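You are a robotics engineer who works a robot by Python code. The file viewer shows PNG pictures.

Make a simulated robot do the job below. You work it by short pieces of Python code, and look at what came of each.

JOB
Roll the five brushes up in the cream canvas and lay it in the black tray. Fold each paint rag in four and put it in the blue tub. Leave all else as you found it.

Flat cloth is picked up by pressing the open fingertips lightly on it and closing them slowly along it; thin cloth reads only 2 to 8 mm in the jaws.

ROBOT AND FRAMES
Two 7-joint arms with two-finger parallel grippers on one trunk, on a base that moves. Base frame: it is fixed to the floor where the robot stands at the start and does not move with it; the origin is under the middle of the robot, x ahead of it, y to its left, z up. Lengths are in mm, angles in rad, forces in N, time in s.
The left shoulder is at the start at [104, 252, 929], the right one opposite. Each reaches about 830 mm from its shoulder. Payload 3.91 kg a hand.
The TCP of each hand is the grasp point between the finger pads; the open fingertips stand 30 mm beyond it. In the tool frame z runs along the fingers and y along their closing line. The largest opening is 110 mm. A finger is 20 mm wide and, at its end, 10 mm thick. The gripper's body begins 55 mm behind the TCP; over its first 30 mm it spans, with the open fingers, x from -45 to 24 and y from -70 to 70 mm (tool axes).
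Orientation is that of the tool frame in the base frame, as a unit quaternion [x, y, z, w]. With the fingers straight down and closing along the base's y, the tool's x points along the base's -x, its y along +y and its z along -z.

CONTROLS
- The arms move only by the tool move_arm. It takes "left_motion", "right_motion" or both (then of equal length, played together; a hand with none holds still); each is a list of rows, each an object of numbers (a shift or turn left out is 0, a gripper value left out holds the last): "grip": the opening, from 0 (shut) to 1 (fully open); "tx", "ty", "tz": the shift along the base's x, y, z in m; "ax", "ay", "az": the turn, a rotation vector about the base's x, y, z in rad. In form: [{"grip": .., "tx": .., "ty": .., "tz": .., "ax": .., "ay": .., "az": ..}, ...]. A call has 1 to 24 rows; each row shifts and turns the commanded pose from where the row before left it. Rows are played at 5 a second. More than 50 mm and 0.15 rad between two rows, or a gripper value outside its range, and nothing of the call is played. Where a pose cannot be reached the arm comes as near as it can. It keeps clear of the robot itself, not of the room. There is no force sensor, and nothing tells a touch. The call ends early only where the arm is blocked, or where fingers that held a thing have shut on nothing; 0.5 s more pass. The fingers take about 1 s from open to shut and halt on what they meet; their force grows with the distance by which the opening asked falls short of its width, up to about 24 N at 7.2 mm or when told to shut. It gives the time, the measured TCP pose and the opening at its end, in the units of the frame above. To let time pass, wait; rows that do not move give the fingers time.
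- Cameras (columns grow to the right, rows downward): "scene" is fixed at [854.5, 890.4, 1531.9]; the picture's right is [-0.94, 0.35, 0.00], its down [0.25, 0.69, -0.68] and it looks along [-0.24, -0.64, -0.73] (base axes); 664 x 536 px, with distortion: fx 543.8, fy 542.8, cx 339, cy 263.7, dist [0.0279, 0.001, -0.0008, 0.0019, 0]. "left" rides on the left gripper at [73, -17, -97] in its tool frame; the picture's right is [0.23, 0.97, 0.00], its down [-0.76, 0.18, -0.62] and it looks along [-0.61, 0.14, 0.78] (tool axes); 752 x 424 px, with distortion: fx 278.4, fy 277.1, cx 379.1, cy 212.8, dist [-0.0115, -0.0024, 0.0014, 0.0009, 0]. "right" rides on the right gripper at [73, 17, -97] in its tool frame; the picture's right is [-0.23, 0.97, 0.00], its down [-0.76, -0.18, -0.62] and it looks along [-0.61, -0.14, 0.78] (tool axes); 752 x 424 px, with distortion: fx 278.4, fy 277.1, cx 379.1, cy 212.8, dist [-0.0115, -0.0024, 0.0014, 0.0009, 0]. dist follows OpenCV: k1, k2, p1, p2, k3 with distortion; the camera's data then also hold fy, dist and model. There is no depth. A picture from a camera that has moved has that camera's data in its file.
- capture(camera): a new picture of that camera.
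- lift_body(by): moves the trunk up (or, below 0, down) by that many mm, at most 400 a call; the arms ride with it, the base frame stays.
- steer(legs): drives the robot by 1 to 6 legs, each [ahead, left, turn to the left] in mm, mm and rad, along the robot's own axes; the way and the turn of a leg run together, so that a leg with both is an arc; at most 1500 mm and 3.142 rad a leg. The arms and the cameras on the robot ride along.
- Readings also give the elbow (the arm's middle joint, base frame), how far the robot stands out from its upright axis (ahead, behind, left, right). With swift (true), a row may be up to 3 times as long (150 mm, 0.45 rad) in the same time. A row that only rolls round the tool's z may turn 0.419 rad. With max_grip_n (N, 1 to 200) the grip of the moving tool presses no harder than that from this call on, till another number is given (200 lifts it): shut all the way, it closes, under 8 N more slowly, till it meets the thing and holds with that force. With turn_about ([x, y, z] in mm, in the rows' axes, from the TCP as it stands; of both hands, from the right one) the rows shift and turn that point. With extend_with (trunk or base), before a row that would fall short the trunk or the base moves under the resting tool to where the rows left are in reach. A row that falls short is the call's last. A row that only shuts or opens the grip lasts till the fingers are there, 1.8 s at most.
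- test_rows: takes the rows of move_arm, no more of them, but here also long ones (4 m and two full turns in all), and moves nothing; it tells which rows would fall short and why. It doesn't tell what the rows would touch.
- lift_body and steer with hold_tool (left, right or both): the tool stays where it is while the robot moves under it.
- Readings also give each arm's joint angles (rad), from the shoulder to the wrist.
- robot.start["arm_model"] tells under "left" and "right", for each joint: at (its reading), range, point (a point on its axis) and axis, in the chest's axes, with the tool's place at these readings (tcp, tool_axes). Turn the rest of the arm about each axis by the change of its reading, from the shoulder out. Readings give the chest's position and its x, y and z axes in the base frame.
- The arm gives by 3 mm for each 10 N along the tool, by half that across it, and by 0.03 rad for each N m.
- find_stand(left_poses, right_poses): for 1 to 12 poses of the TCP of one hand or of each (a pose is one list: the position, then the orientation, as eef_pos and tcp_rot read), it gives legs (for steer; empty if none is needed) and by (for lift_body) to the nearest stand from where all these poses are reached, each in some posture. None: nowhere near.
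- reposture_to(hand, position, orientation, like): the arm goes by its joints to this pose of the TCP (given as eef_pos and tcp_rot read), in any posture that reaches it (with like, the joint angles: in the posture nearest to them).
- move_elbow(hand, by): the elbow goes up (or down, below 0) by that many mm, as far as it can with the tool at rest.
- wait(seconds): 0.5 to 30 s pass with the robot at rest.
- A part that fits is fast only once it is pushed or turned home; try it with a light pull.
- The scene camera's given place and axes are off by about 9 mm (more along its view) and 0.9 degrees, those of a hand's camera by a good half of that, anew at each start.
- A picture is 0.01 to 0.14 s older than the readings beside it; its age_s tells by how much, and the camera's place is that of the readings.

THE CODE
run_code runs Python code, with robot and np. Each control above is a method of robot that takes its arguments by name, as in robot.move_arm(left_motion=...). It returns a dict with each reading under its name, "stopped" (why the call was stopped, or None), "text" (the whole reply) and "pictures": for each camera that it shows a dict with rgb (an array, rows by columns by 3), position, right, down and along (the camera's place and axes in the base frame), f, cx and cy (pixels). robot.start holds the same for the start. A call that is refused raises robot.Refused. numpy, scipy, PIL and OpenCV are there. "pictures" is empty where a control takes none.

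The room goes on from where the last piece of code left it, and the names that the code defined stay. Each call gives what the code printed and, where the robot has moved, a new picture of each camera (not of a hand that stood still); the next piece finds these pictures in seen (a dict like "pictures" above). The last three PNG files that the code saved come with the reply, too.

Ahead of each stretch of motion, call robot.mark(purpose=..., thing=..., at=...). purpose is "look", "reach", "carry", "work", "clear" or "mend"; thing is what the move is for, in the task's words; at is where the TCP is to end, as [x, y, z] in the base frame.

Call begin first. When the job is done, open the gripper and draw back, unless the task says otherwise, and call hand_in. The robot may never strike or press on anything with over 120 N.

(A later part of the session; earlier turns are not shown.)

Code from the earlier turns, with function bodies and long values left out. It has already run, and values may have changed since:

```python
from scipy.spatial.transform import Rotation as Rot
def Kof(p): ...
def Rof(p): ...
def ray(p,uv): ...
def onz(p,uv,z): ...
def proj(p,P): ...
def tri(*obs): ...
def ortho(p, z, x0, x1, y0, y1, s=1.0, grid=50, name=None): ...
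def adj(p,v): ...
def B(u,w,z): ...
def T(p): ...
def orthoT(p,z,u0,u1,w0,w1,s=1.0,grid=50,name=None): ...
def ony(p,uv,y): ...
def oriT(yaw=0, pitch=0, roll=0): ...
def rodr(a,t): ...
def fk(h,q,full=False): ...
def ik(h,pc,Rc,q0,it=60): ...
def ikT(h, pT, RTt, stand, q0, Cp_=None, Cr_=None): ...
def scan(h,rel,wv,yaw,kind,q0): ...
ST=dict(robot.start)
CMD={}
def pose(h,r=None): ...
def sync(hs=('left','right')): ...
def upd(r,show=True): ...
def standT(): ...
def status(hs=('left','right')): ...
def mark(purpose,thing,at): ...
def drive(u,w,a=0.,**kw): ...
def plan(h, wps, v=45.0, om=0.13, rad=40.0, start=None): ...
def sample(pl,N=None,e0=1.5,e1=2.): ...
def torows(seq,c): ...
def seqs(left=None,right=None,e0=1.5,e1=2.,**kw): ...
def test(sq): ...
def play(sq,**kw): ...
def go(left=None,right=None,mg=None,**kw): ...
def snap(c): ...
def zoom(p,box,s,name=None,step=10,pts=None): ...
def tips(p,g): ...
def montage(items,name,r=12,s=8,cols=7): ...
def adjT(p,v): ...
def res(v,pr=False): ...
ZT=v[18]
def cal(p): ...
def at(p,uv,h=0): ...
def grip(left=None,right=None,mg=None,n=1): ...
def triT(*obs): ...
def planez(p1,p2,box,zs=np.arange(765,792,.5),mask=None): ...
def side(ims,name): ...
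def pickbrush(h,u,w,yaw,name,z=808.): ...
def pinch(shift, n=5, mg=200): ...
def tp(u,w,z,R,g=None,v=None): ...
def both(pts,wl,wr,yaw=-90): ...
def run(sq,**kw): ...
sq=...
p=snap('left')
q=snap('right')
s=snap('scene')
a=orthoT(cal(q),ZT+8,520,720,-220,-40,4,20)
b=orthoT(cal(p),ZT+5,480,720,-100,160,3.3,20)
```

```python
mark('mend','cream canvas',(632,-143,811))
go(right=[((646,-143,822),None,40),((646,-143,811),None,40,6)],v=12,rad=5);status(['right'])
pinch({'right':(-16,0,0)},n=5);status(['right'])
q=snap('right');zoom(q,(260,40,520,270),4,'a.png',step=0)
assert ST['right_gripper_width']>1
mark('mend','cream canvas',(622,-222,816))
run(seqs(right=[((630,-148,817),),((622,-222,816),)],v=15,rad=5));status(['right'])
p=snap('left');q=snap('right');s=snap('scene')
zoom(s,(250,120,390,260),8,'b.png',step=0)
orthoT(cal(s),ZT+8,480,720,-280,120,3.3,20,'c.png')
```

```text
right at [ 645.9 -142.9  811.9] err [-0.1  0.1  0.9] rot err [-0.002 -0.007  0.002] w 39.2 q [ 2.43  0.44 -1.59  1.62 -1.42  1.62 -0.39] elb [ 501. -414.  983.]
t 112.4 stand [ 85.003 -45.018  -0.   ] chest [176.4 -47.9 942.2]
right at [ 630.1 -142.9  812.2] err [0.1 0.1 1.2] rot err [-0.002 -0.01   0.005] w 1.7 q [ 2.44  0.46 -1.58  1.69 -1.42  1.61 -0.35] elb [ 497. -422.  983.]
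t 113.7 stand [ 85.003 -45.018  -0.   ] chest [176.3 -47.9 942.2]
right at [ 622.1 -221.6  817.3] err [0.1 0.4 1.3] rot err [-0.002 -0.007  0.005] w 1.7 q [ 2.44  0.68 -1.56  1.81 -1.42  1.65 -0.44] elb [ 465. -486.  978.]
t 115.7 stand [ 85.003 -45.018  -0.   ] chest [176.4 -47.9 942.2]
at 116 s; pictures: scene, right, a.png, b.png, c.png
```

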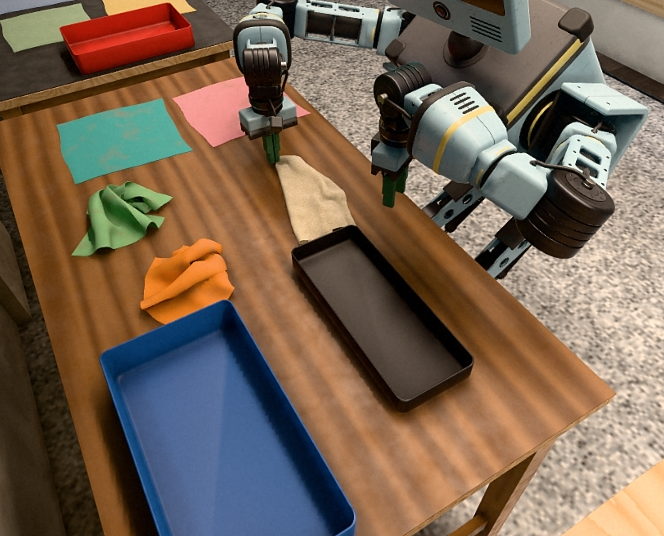

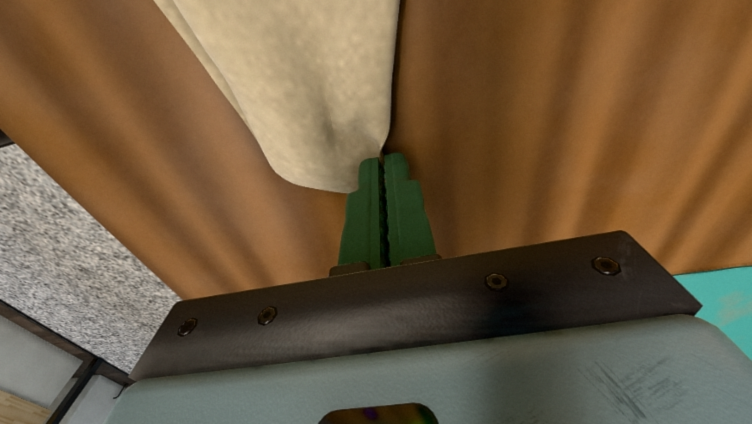

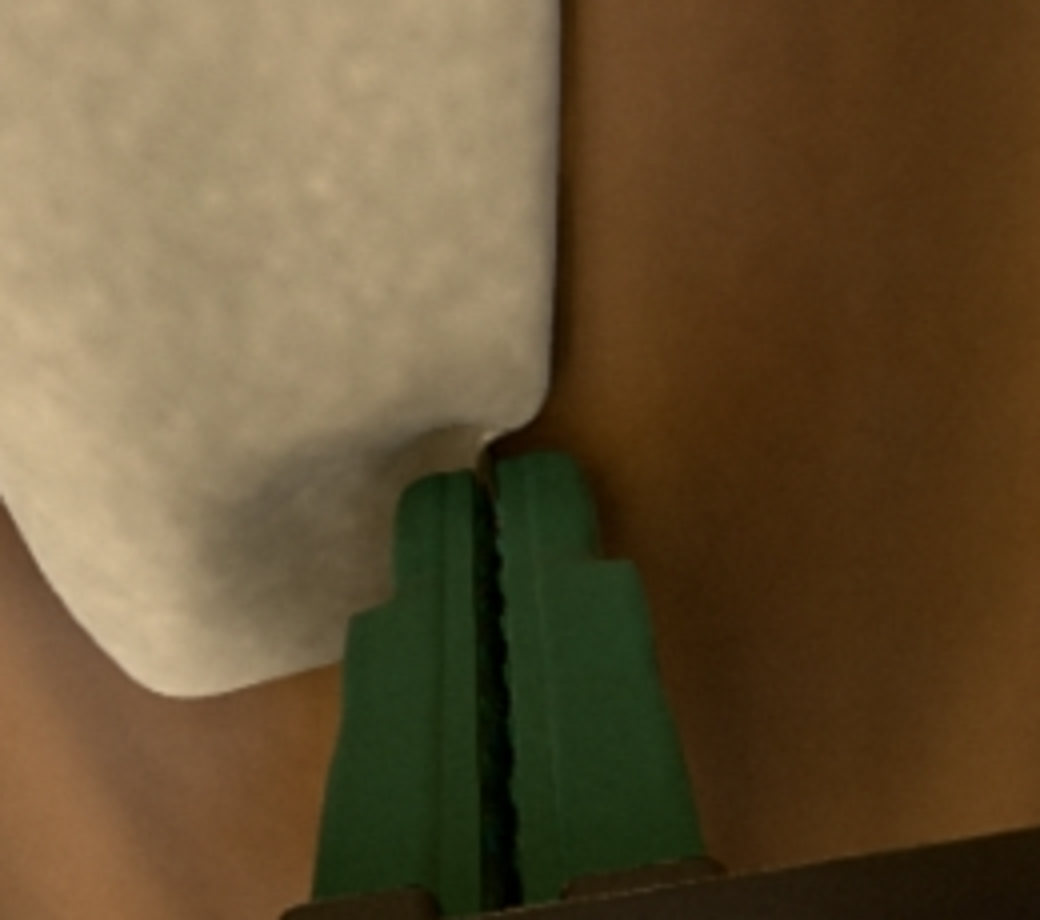

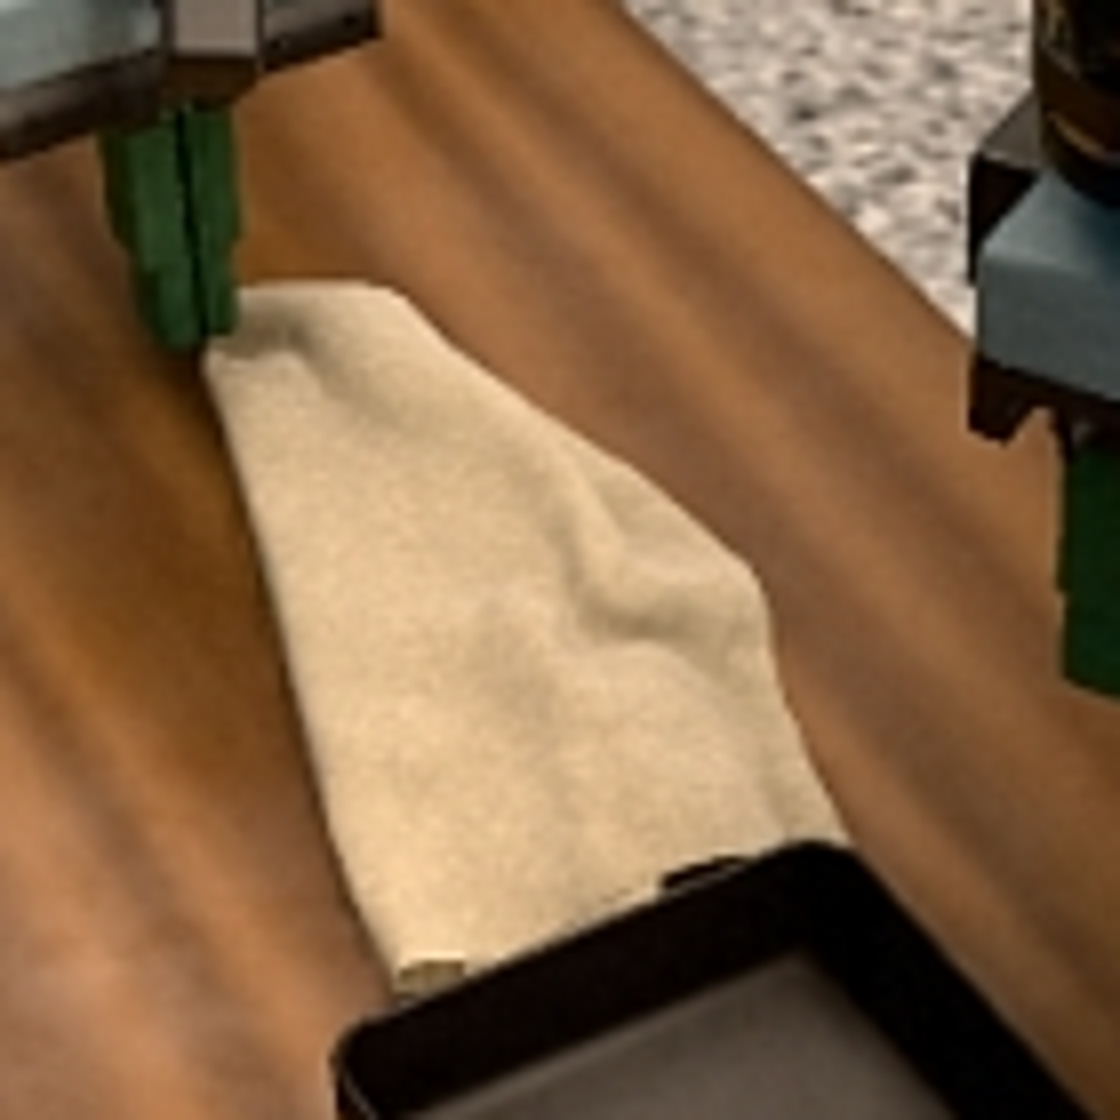

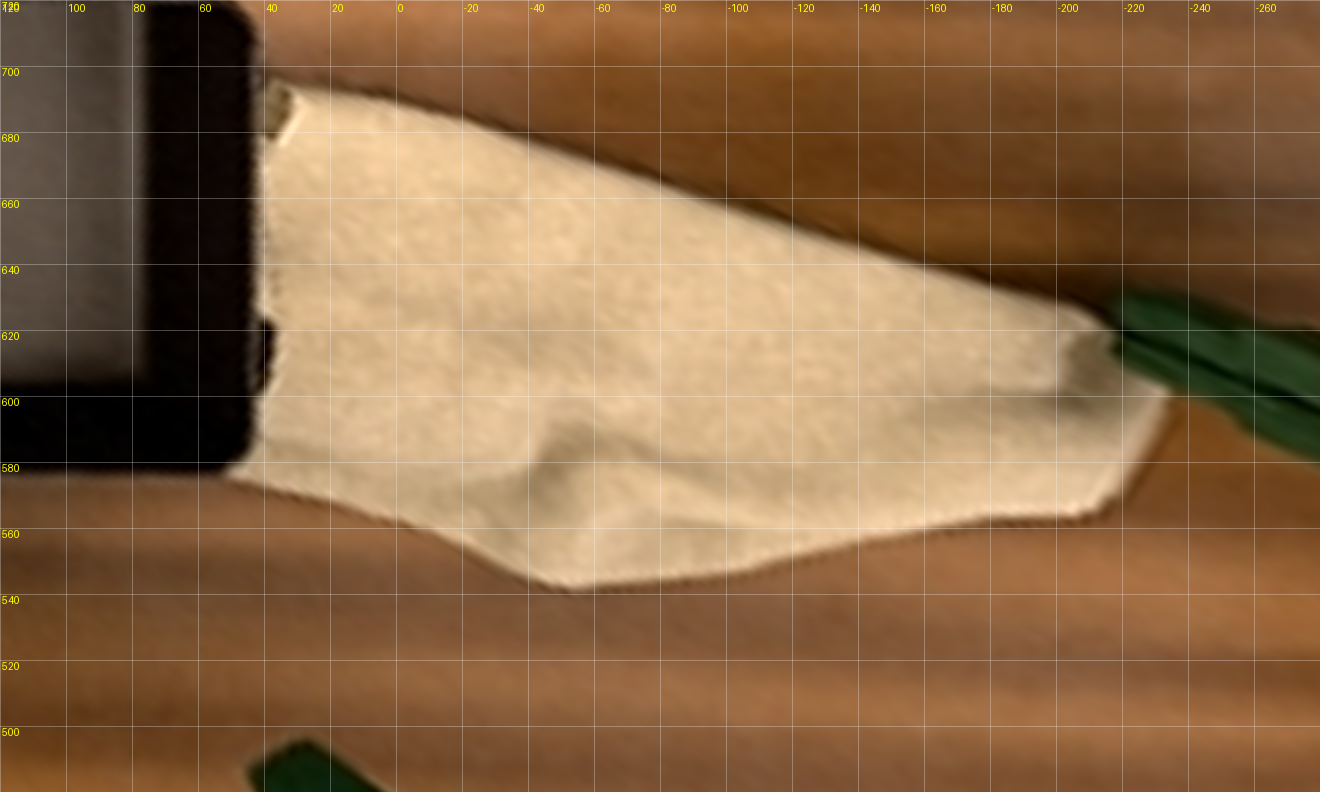

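```python
zoom(p,(300,120,540,290),5,'a.png',step=0)
a=orthoT(cal(p),ZT+5,500,740,-100,100,3.3,20);b=orthoT(cal(q),ZT+5,500,740,-280,-80,3.3,20);side([a,b],'b.png')
zoom(q,(140,0,440,230),4.5,'c.png',step=0)
```

```text
at 116 s; pictures: a.png, b.png, c.png
```

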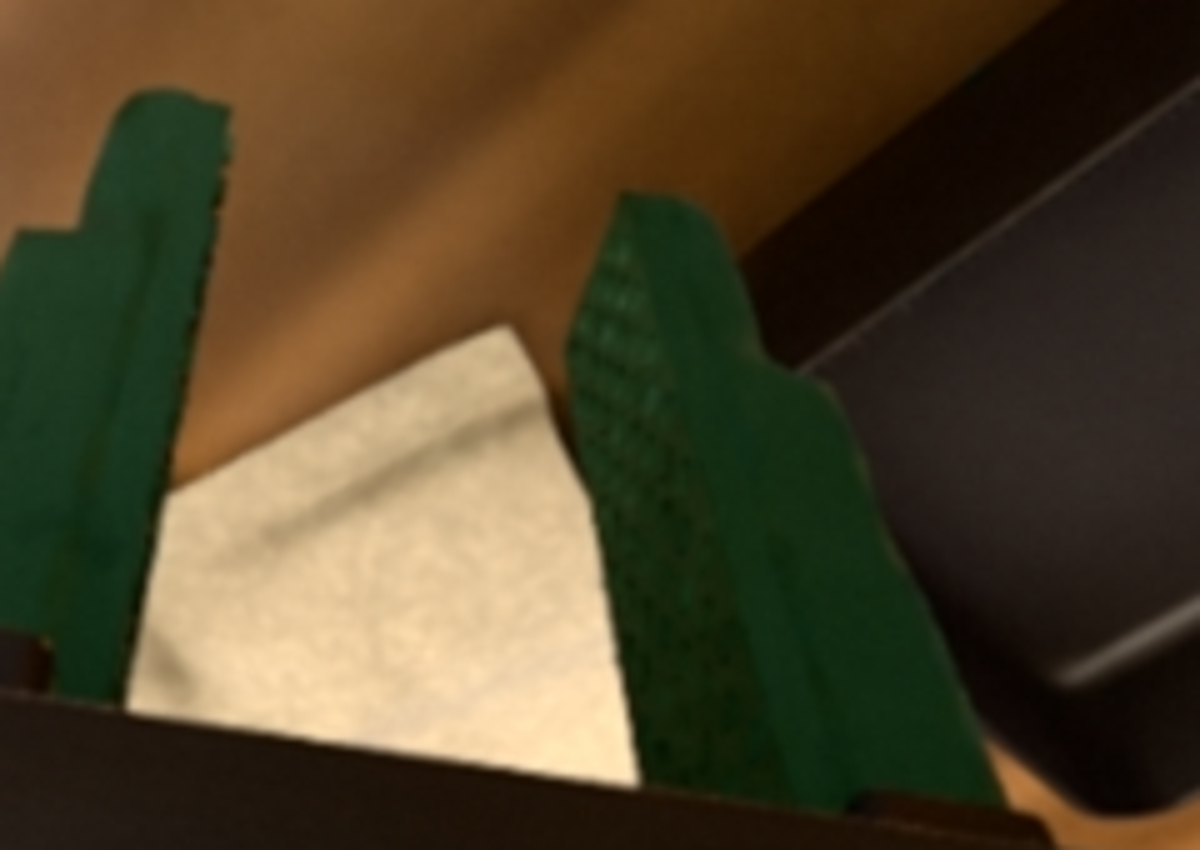

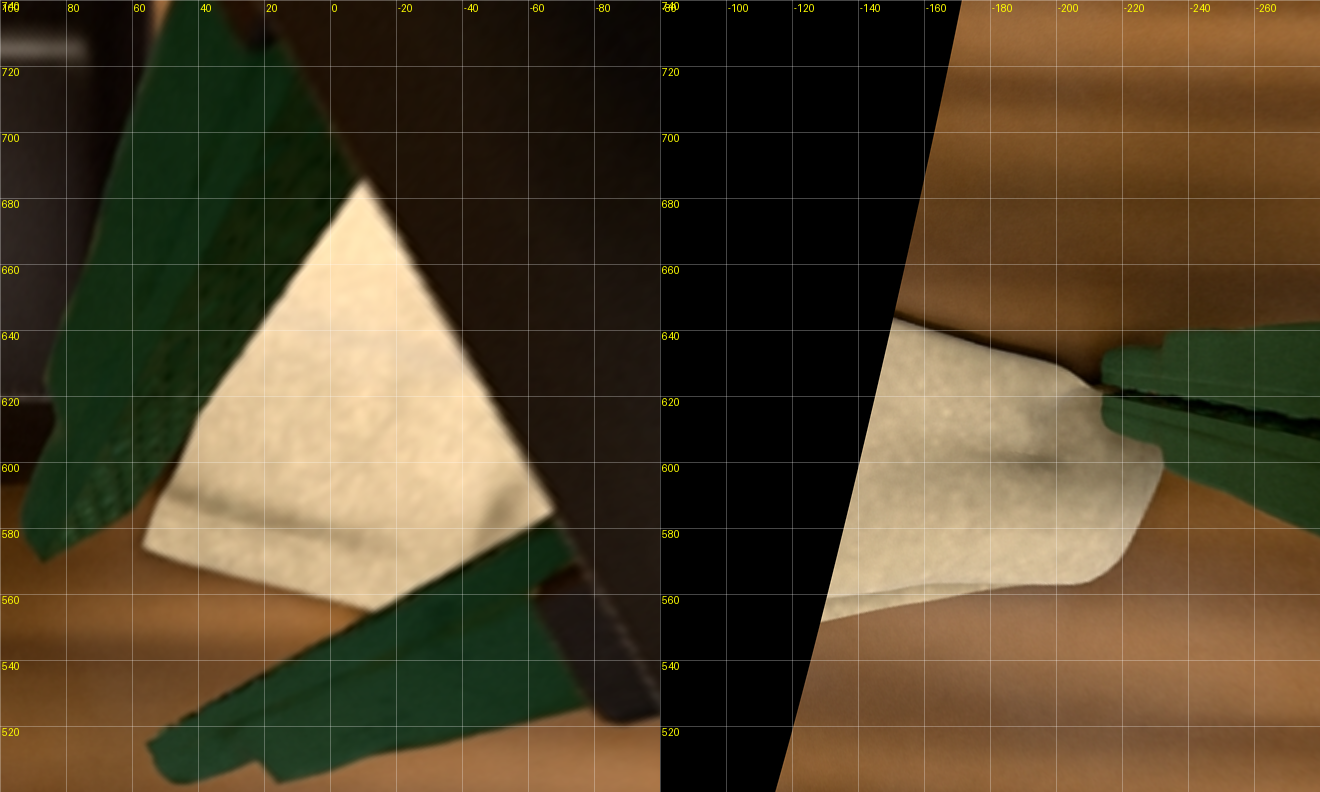

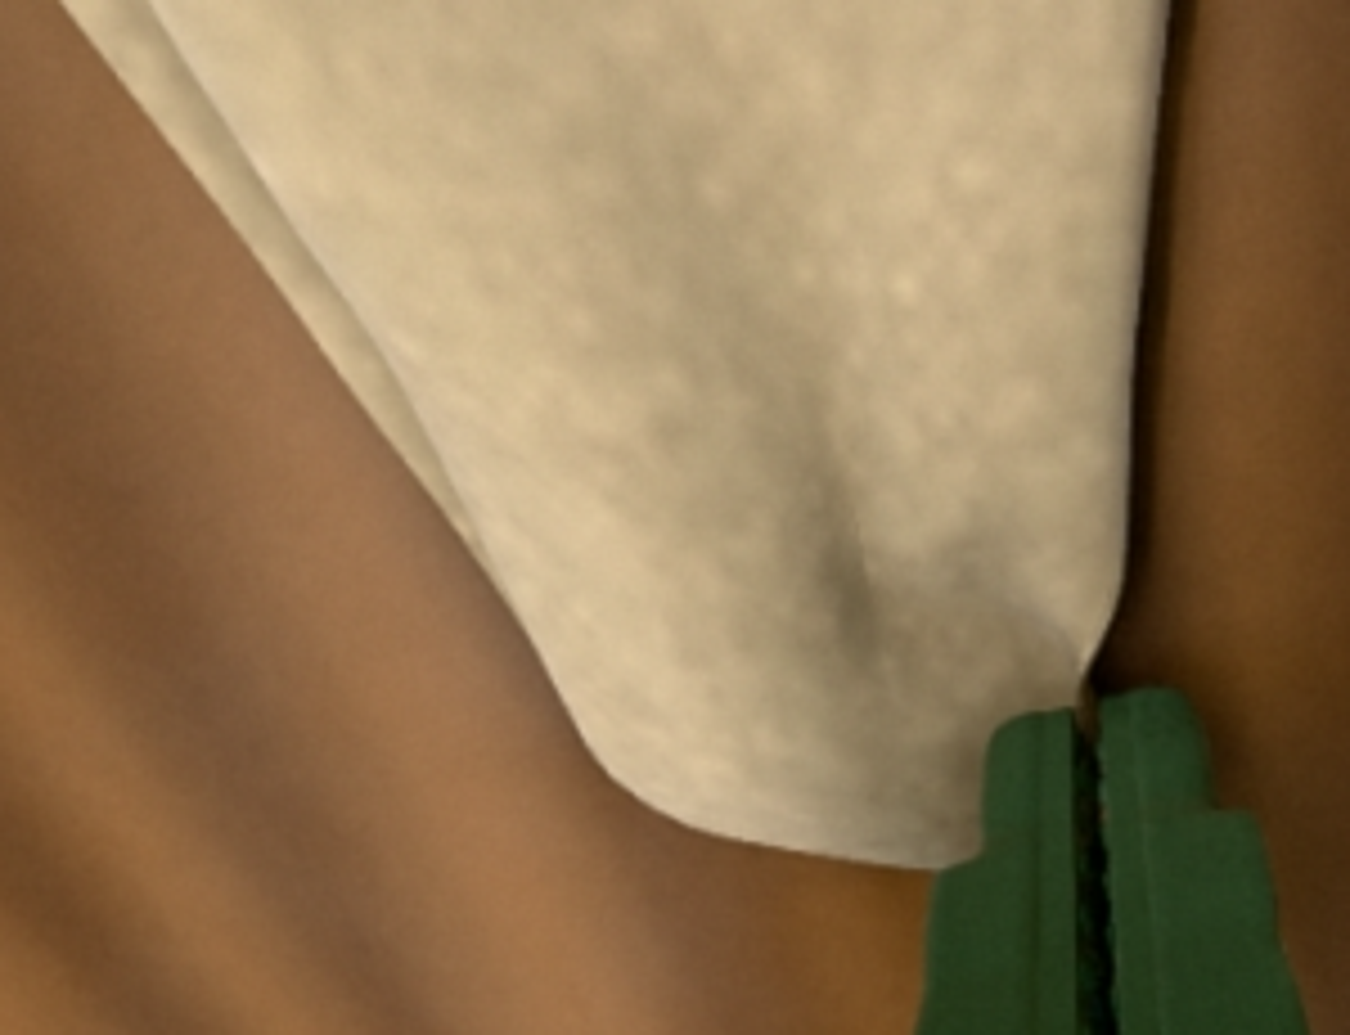

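```python
def oriP(h,yaw,pitch=0,roll=0): return oriT(yaw,pitch,roll)@Rot.from_rotvec([np.radians(.55 if h=='left' else .1),0,0]).as_matrix()
mark('mend','cream canvas',(551,-126,828))
CMD['right'][2]=2;grip(right=14,n=1)
sq=seqs(left=[((560,45,865),oriP('left',-22),32),((571,33,828),oriP('left',-16),32)],right=[((622,-222,850),oriT(-85),20),((553,-135,860),oriP('right',4),32),((551,-126,828),oriP('right',10),32)],v=30,rad=25)
run(sq);status()
p=snap('left');q=snap('right');s=snap('scene')
a=orthoT(cal(p),ZT+2,500,720,-80,100,4,10);b=orthoT(cal(q),ZT+2,500,720,-260,-60,4,10);side([a,b],'b.png')
```

```text
left at [571.3  32.3 828.6] err [ 0.3 -0.7  0.6] rot err [-0.001 -0.002 -0.   ] w 33.5 q [ 2.52  0.49 -1.6   1.89  1.82 -1.58  1.12] elb [ 492.  332. 1005.]
right at [ 550.9 -126.   828.8] err [-0.1  0.   0.8] rot err [0.006 0.002 0.002] w 32.8 q [ 2.4   0.48 -1.44  1.95 -1.38  1.7  -1.83] elb [ 497. -427.  973.]
t 119.9 stand [ 85.003 -45.018  -0.   ] chest [176.4 -48.  940.6]
at 120 s; pictures: scene, right, left, b.png
```

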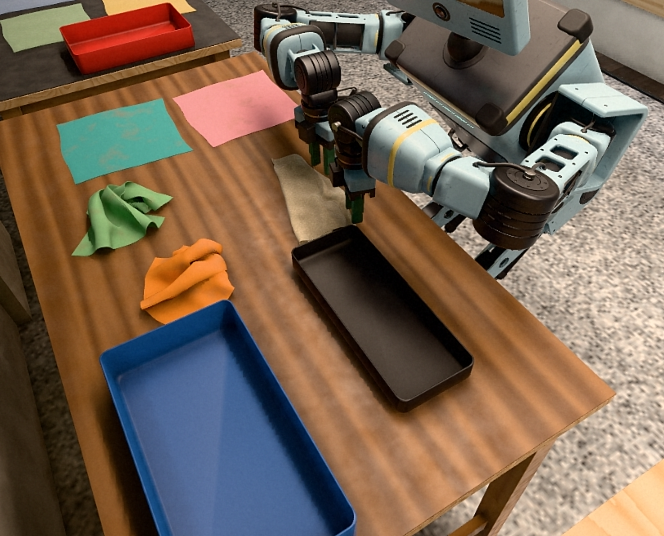

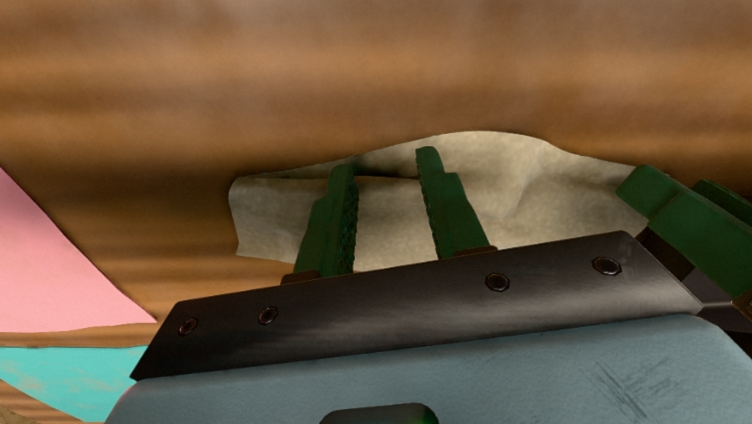

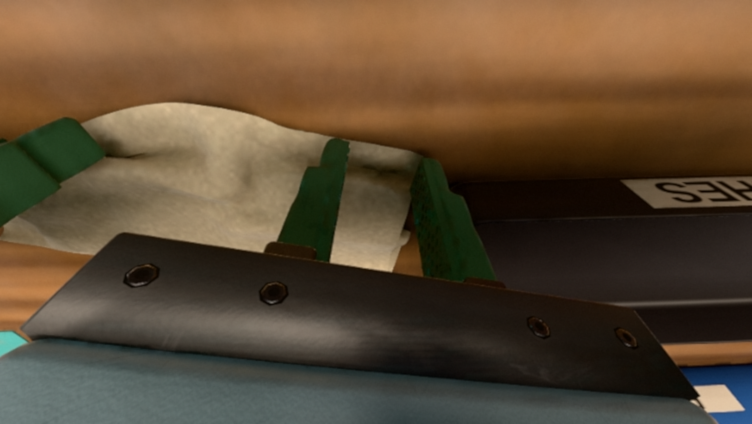

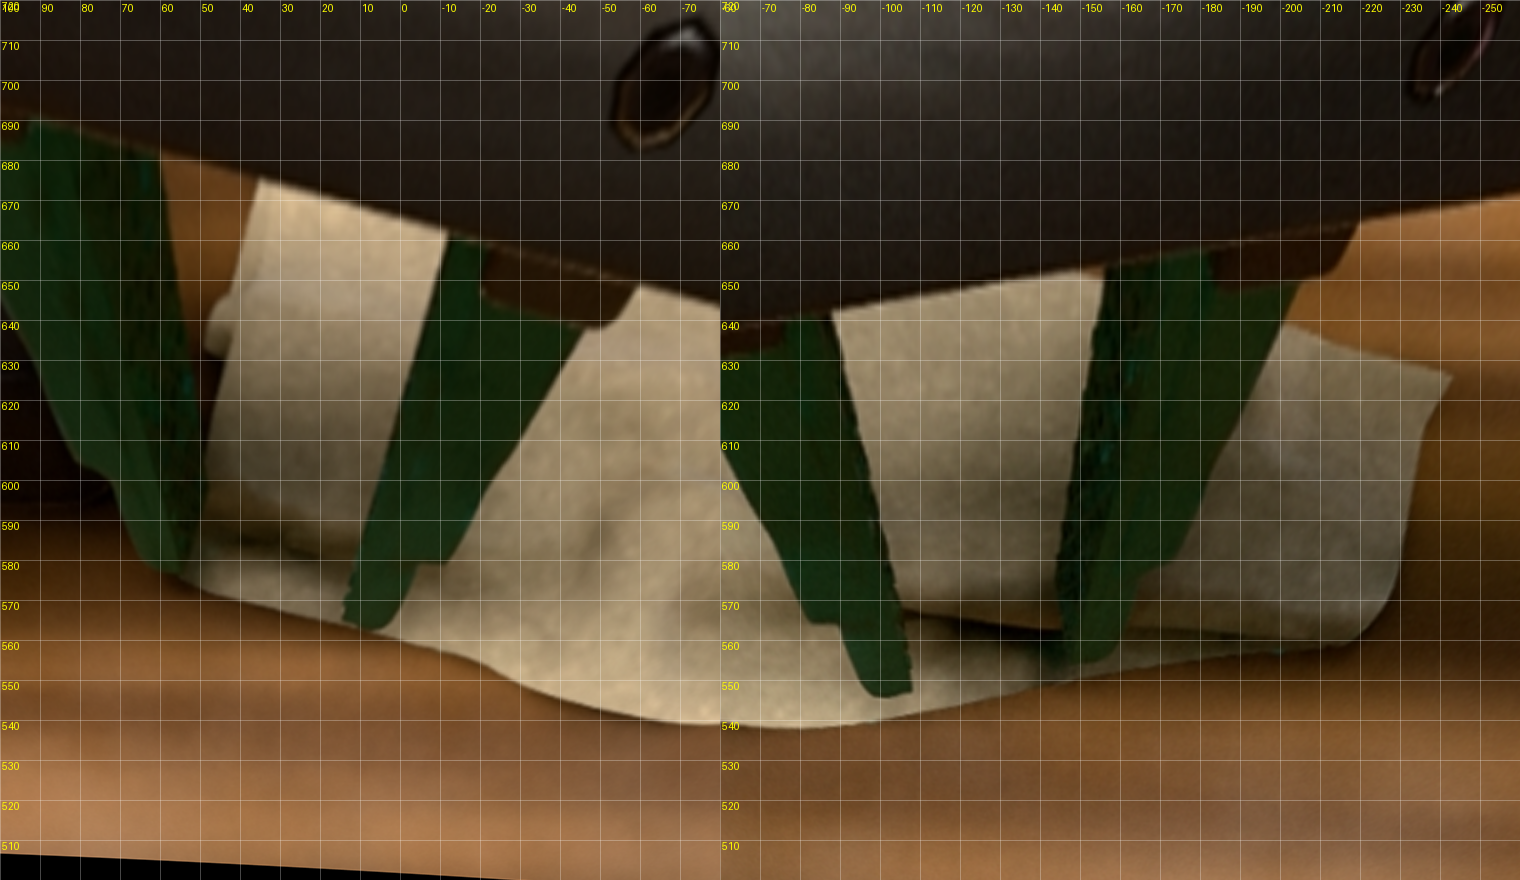

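```python
mark('mend','cream canvas',(546.5,-126,806))
go(left=[((570,32,816),),((570,32,806),None,None,6)],right=[((546.5,-126,816),),((546.5,-126,806),None,None,6)],v=12,rad=4);status()
pinch({'left':(0,0,0),'right':(0,0,0)},n=6);status()
p=snap('left');q=snap('right');s=snap('scene')
side([zoom(p,(290,60,490,270),4,step=0),zoom(q,(290,60,490,270),4,step=0)],'a.png')
```

```text
left at [570.1  31.2 807.9] err [ 0.1 -0.8  1.9] rot err [-0.001 -0.002 -0.   ] w 30.7 q [ 2.48  0.49 -1.61  1.91  1.78 -1.55  1.14] elb [494. 333. 994.]
right at [ 546.2 -126.   807.7] err [-0.3 -0.   1.7] rot err [ 0.006  0.002 -0.   ] w 30.0 q [ 2.36  0.48 -1.46  1.98 -1.43  1.67 -1.81] elb [ 498. -429.  962.]
t 121.4 stand [ 85.003 -45.018  -0.   ] chest [176.2 -48.1 940.7]
left at [569.2  30.2 807.8] err [-0.8 -1.8  1.8] rot err [-0.01  -0.006 -0.   ] w 6.9 q [ 2.48  0.49 -1.61  1.91  1.77 -1.54  1.14] elb [494. 333. 994.]
right at [ 545.9 -124.3  809.1] err [-0.6  1.7  3.1] rot err [0.016 0.002 0.002] w 1.7 q [ 2.36  0.48 -1.46  1.98 -1.43  1.66 -1.81] elb [ 498. -429.  961.]
t 128.8 stand [ 85.003 -45.018  -0.   ] chest [176.3 -48.  940.6]
at 129 s; pictures: scene, right, left, a.png
```

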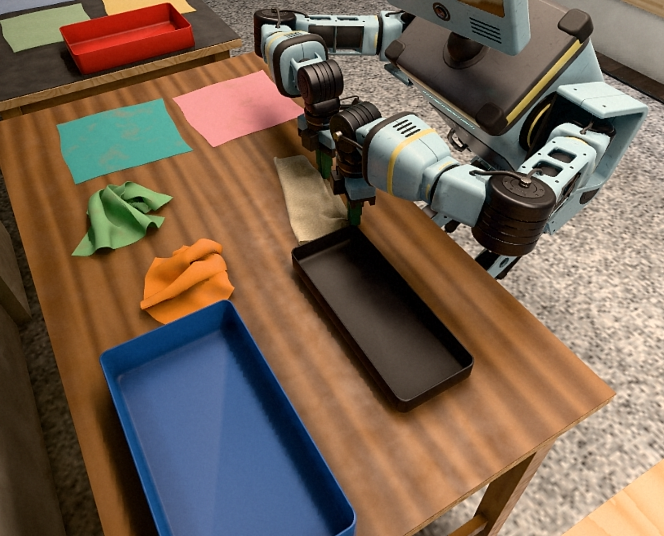

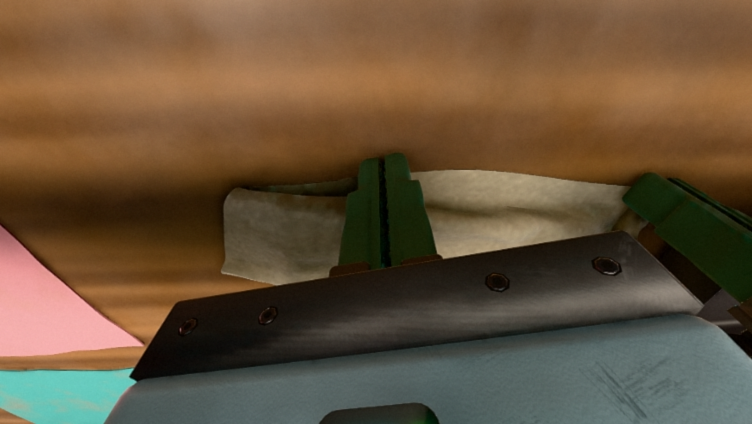

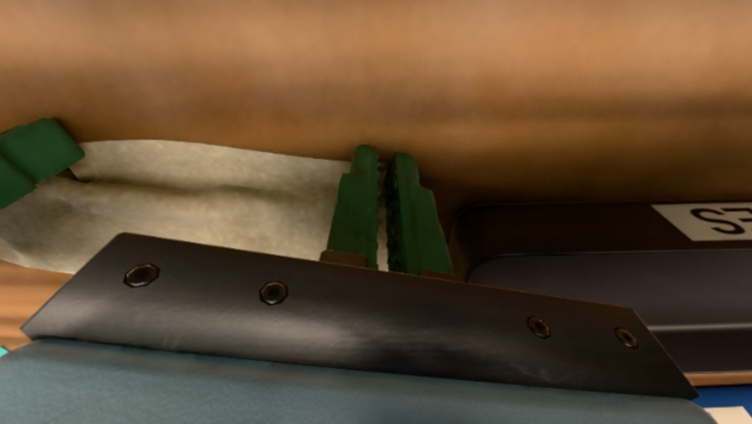

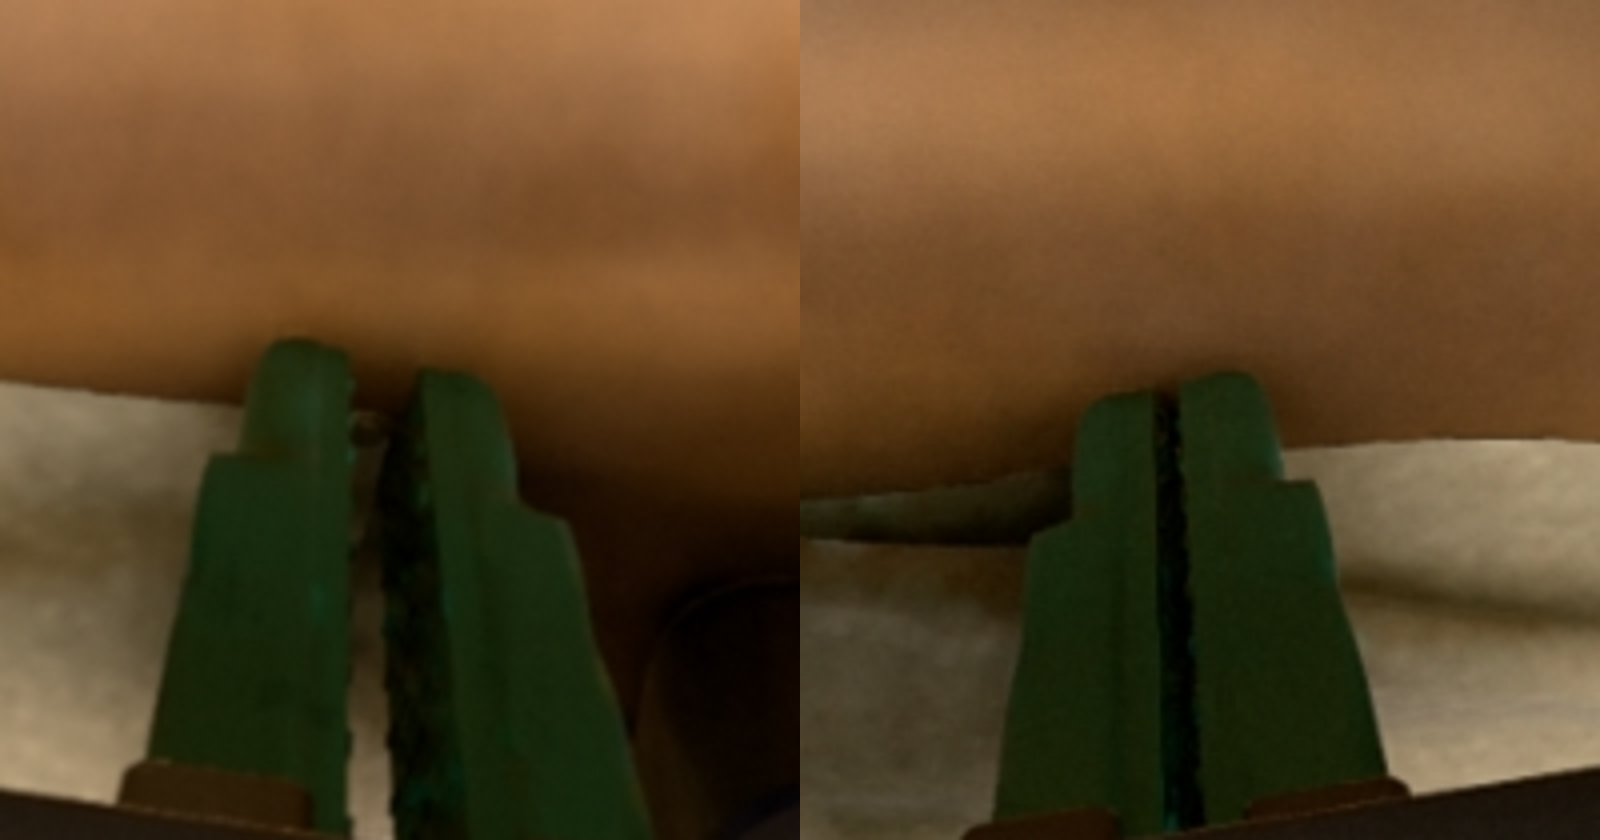

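```python
mark('mend','cream canvas',(630,-124,915))
sq=seqs(left=[((566,29,825),),((580,28,865),),((650,28,912),oriP('left',-12))],right=[((540,-123,825),),((552,-123,868),),((630,-124,915),oriP('right',4))],v=20,rad=25)
run(sq);status()
p=snap('left');q=snap('right');s=snap('scene')
side([zoom(p,(150,0,500,270),2.3,step=0),zoom(q,(250,0,600,270),2.3,step=0)],'a.png')
```

```text
left at [649.9  27.  912. ] err [-0.1 -1.   0. ] rot err [-0.006  0.001 -0.002] w 6.6 q [ 2.61  0.35 -1.55  1.45  1.89 -1.73  0.92] elb [ 496.  290. 1040.]
right at [ 629.6 -123.8  916.3] err [-0.4  0.2  1.3] rot err [0.008 0.002 0.006] w 1.7 q [ 2.57  0.37 -1.46  1.52 -1.29  1.79 -2.01] elb [ 497. -392. 1028.]
t 131.3 stand [ 85.003 -45.018  -0.   ] chest [176.2 -47.6 941.9]
at 131 s; pictures: scene, right, left, a.png
```

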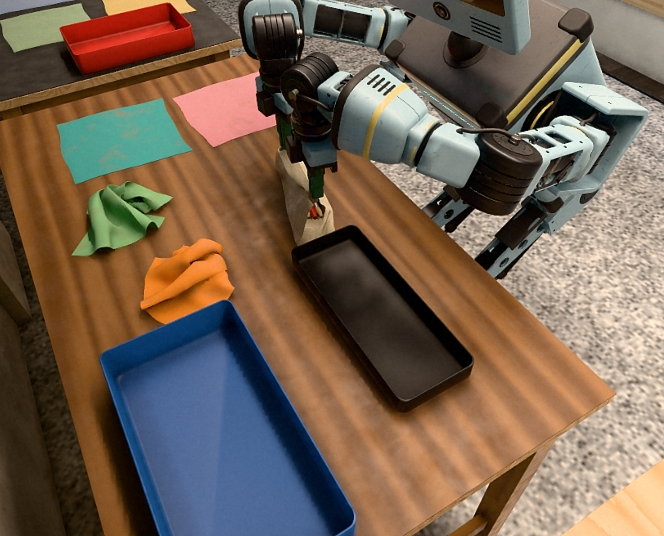

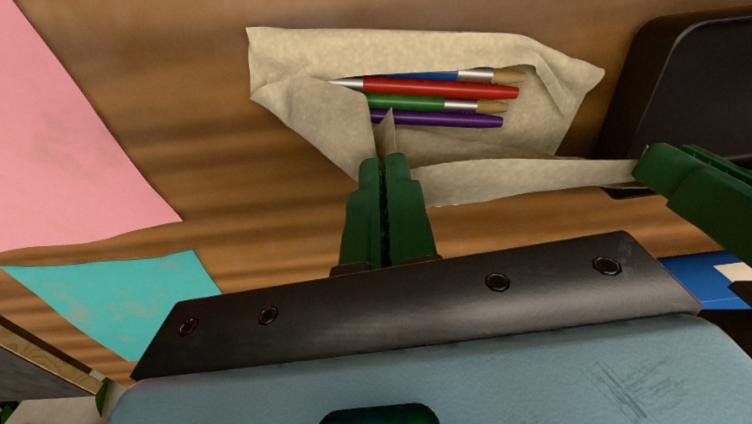

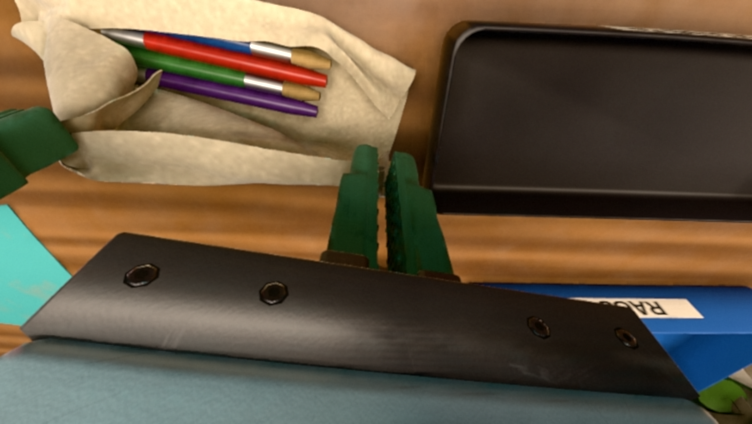

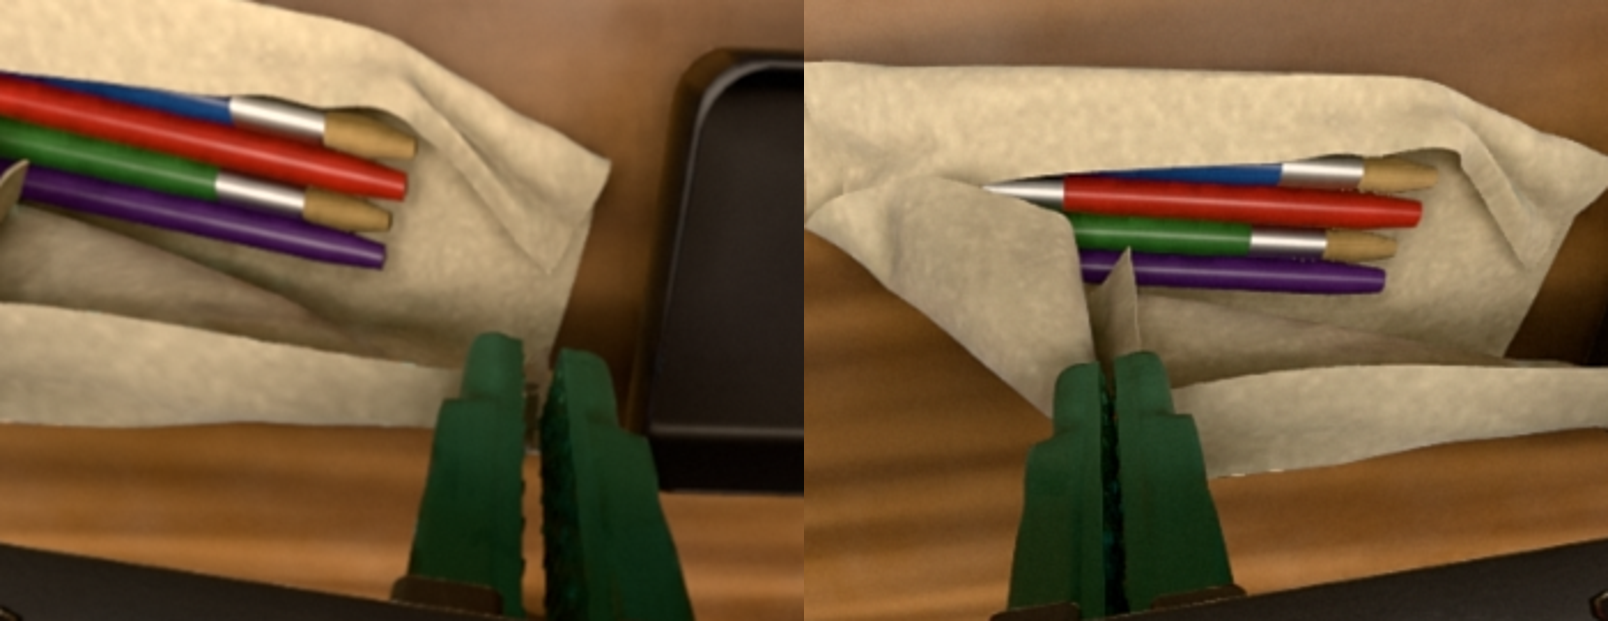

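```python
a=orthoT(cal(q),ZT+10,520,720,-280,100,3.6,20,'a.png');b=orthoT(cal(p),ZT+10,520,720,-280,100,3.6,20,'b.png')
zoom(s,(255,120,375,260),8,'c.png',step=0)
```

```text
at 131 s; pictures: a.png, b.png, c.png
```

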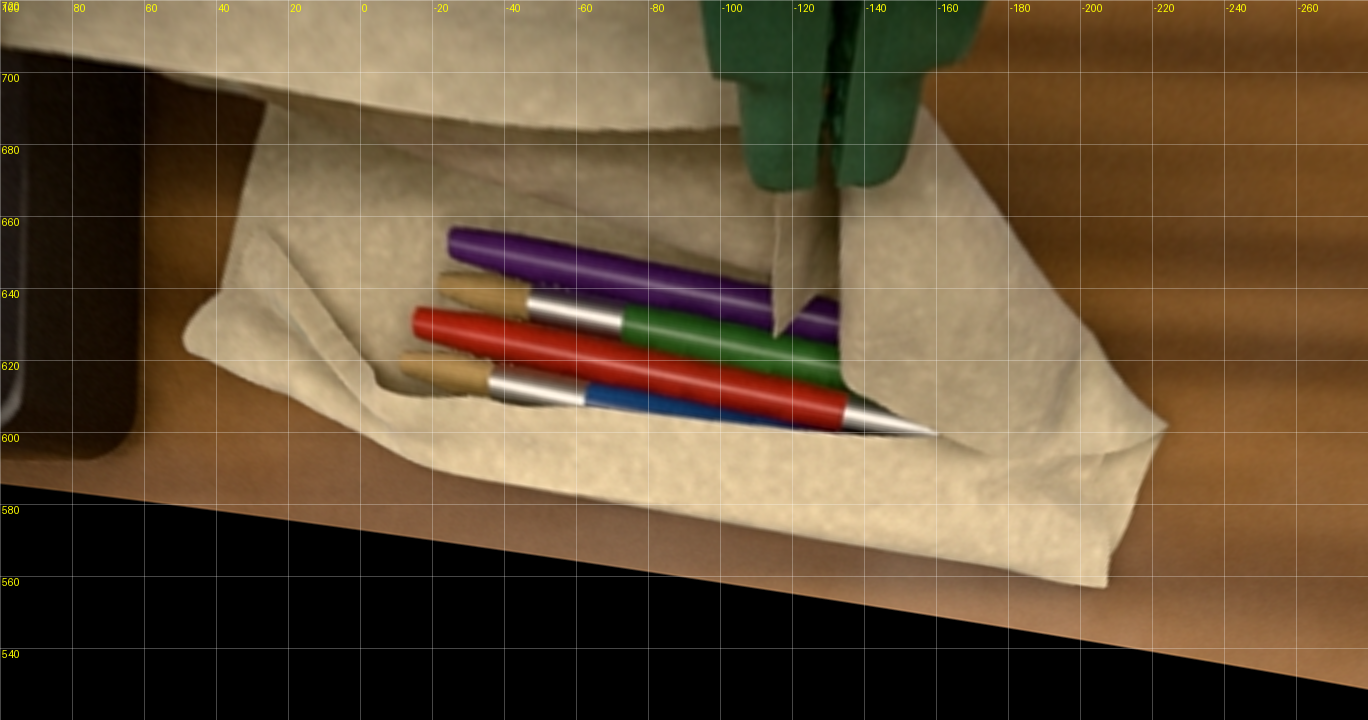

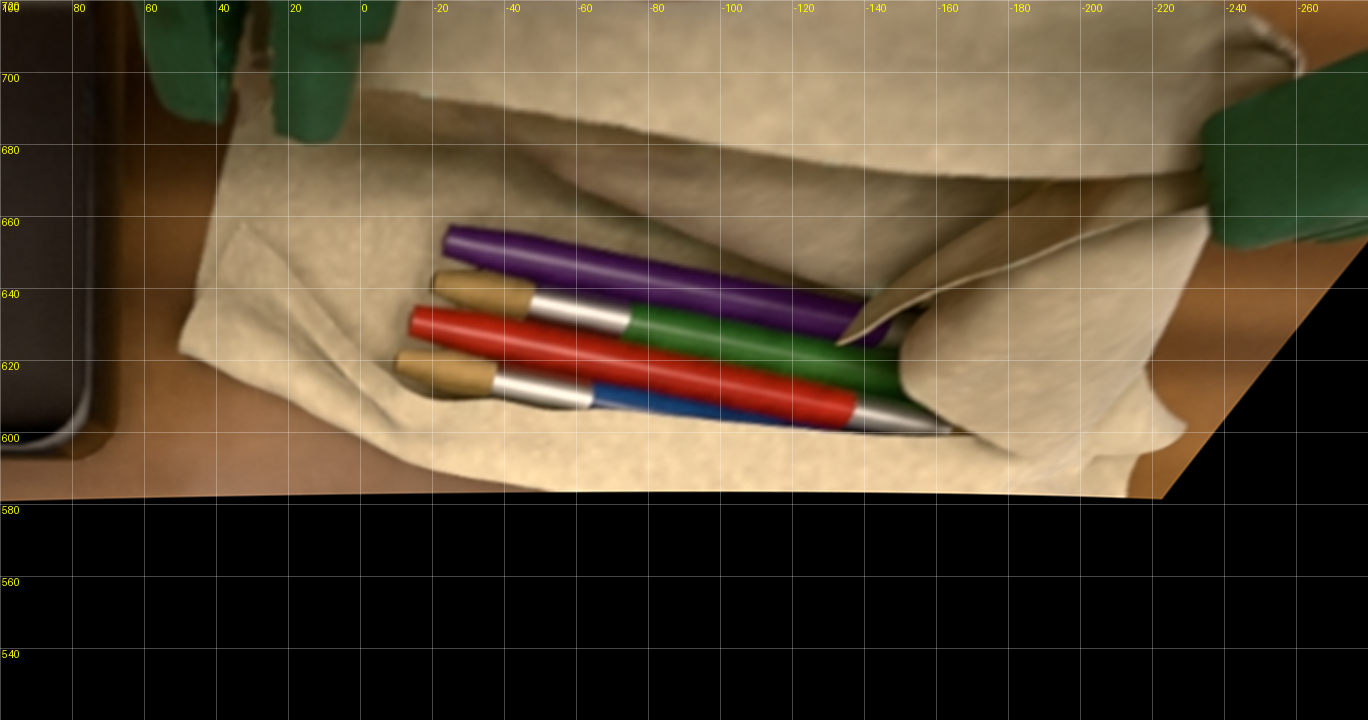

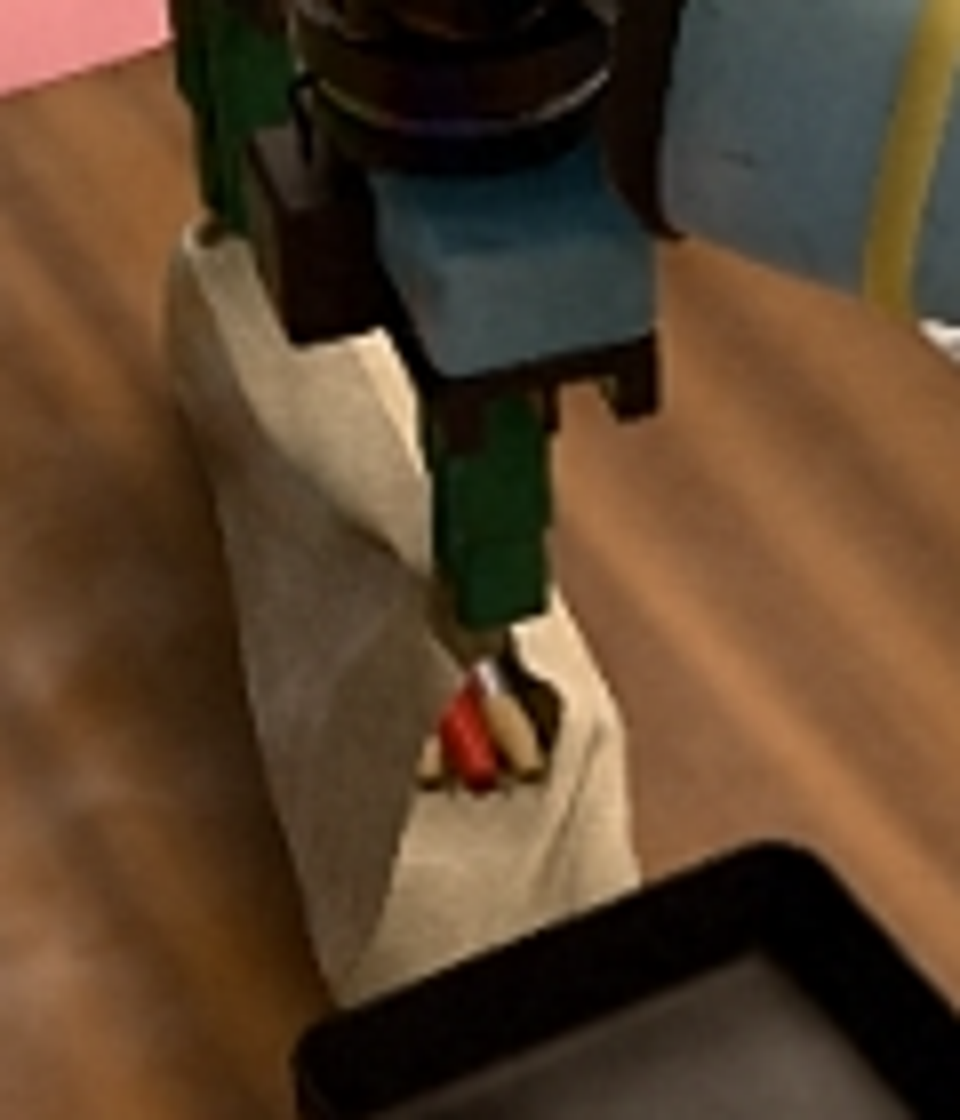

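```python
mark('mend','cream canvas',(770,-152,814))
r=drive(170,-70,0);status()
sq=seqs(left=[((785,-3,870),oriP('left',-14)),((812,-8,814),oriP('left',-16))],right=[((750,-152,868),oriP('right',-4)),((772,-153,814),oriP('right',-12))],v=20,rad=30)
run(sq);status()
p=snap('left');q=snap('right');s=snap('scene')
orthoT(cal(s),ZT+5,520,860,-300,100,3,20,'a.png')
```

```text
left at [734.8   1.6 911.6] err [0. 0. 0.] rot err [0. 0. 0.] w 6.4 q [ 2.61  0.35 -1.55  1.45  1.89 -1.73  0.92] elb [ 580.  265. 1040.]
right at [ 714.  -149.4  915.7] err [0. 0. 0.] rot err [0. 0. 0.] w 1.7 q [ 2.57  0.37 -1.46  1.52 -1.29  1.79 -2.01] elb [ 581. -418. 1028.]
t 132.7 stand [170.942 -73.826  -0.   ] chest [260.9 -73.1 941.8]
left at [811.8  -8.5 813.9] err [-0.2 -0.5 -0.1] rot err [-0.004  0.001  0.004] w 6.4 q [ 2.44  0.22 -1.64  1.14  1.75 -1.61  0.65] elb [604. 221. 984.]
right at [ 772.  -153.5  814.2] err [ 0.  -0.5  0.2] rot err [ 0.002 -0.     0.004] w 1.7 q [ 2.41  0.33 -1.56  1.39 -1.44  1.65 -1.88] elb [ 597. -405.  976.]
t 134.7 stand [171.316 -73.999  -0.   ] chest [261.3 -73.3 940.8]
at 135 s; pictures: scene, right, left, a.png
```

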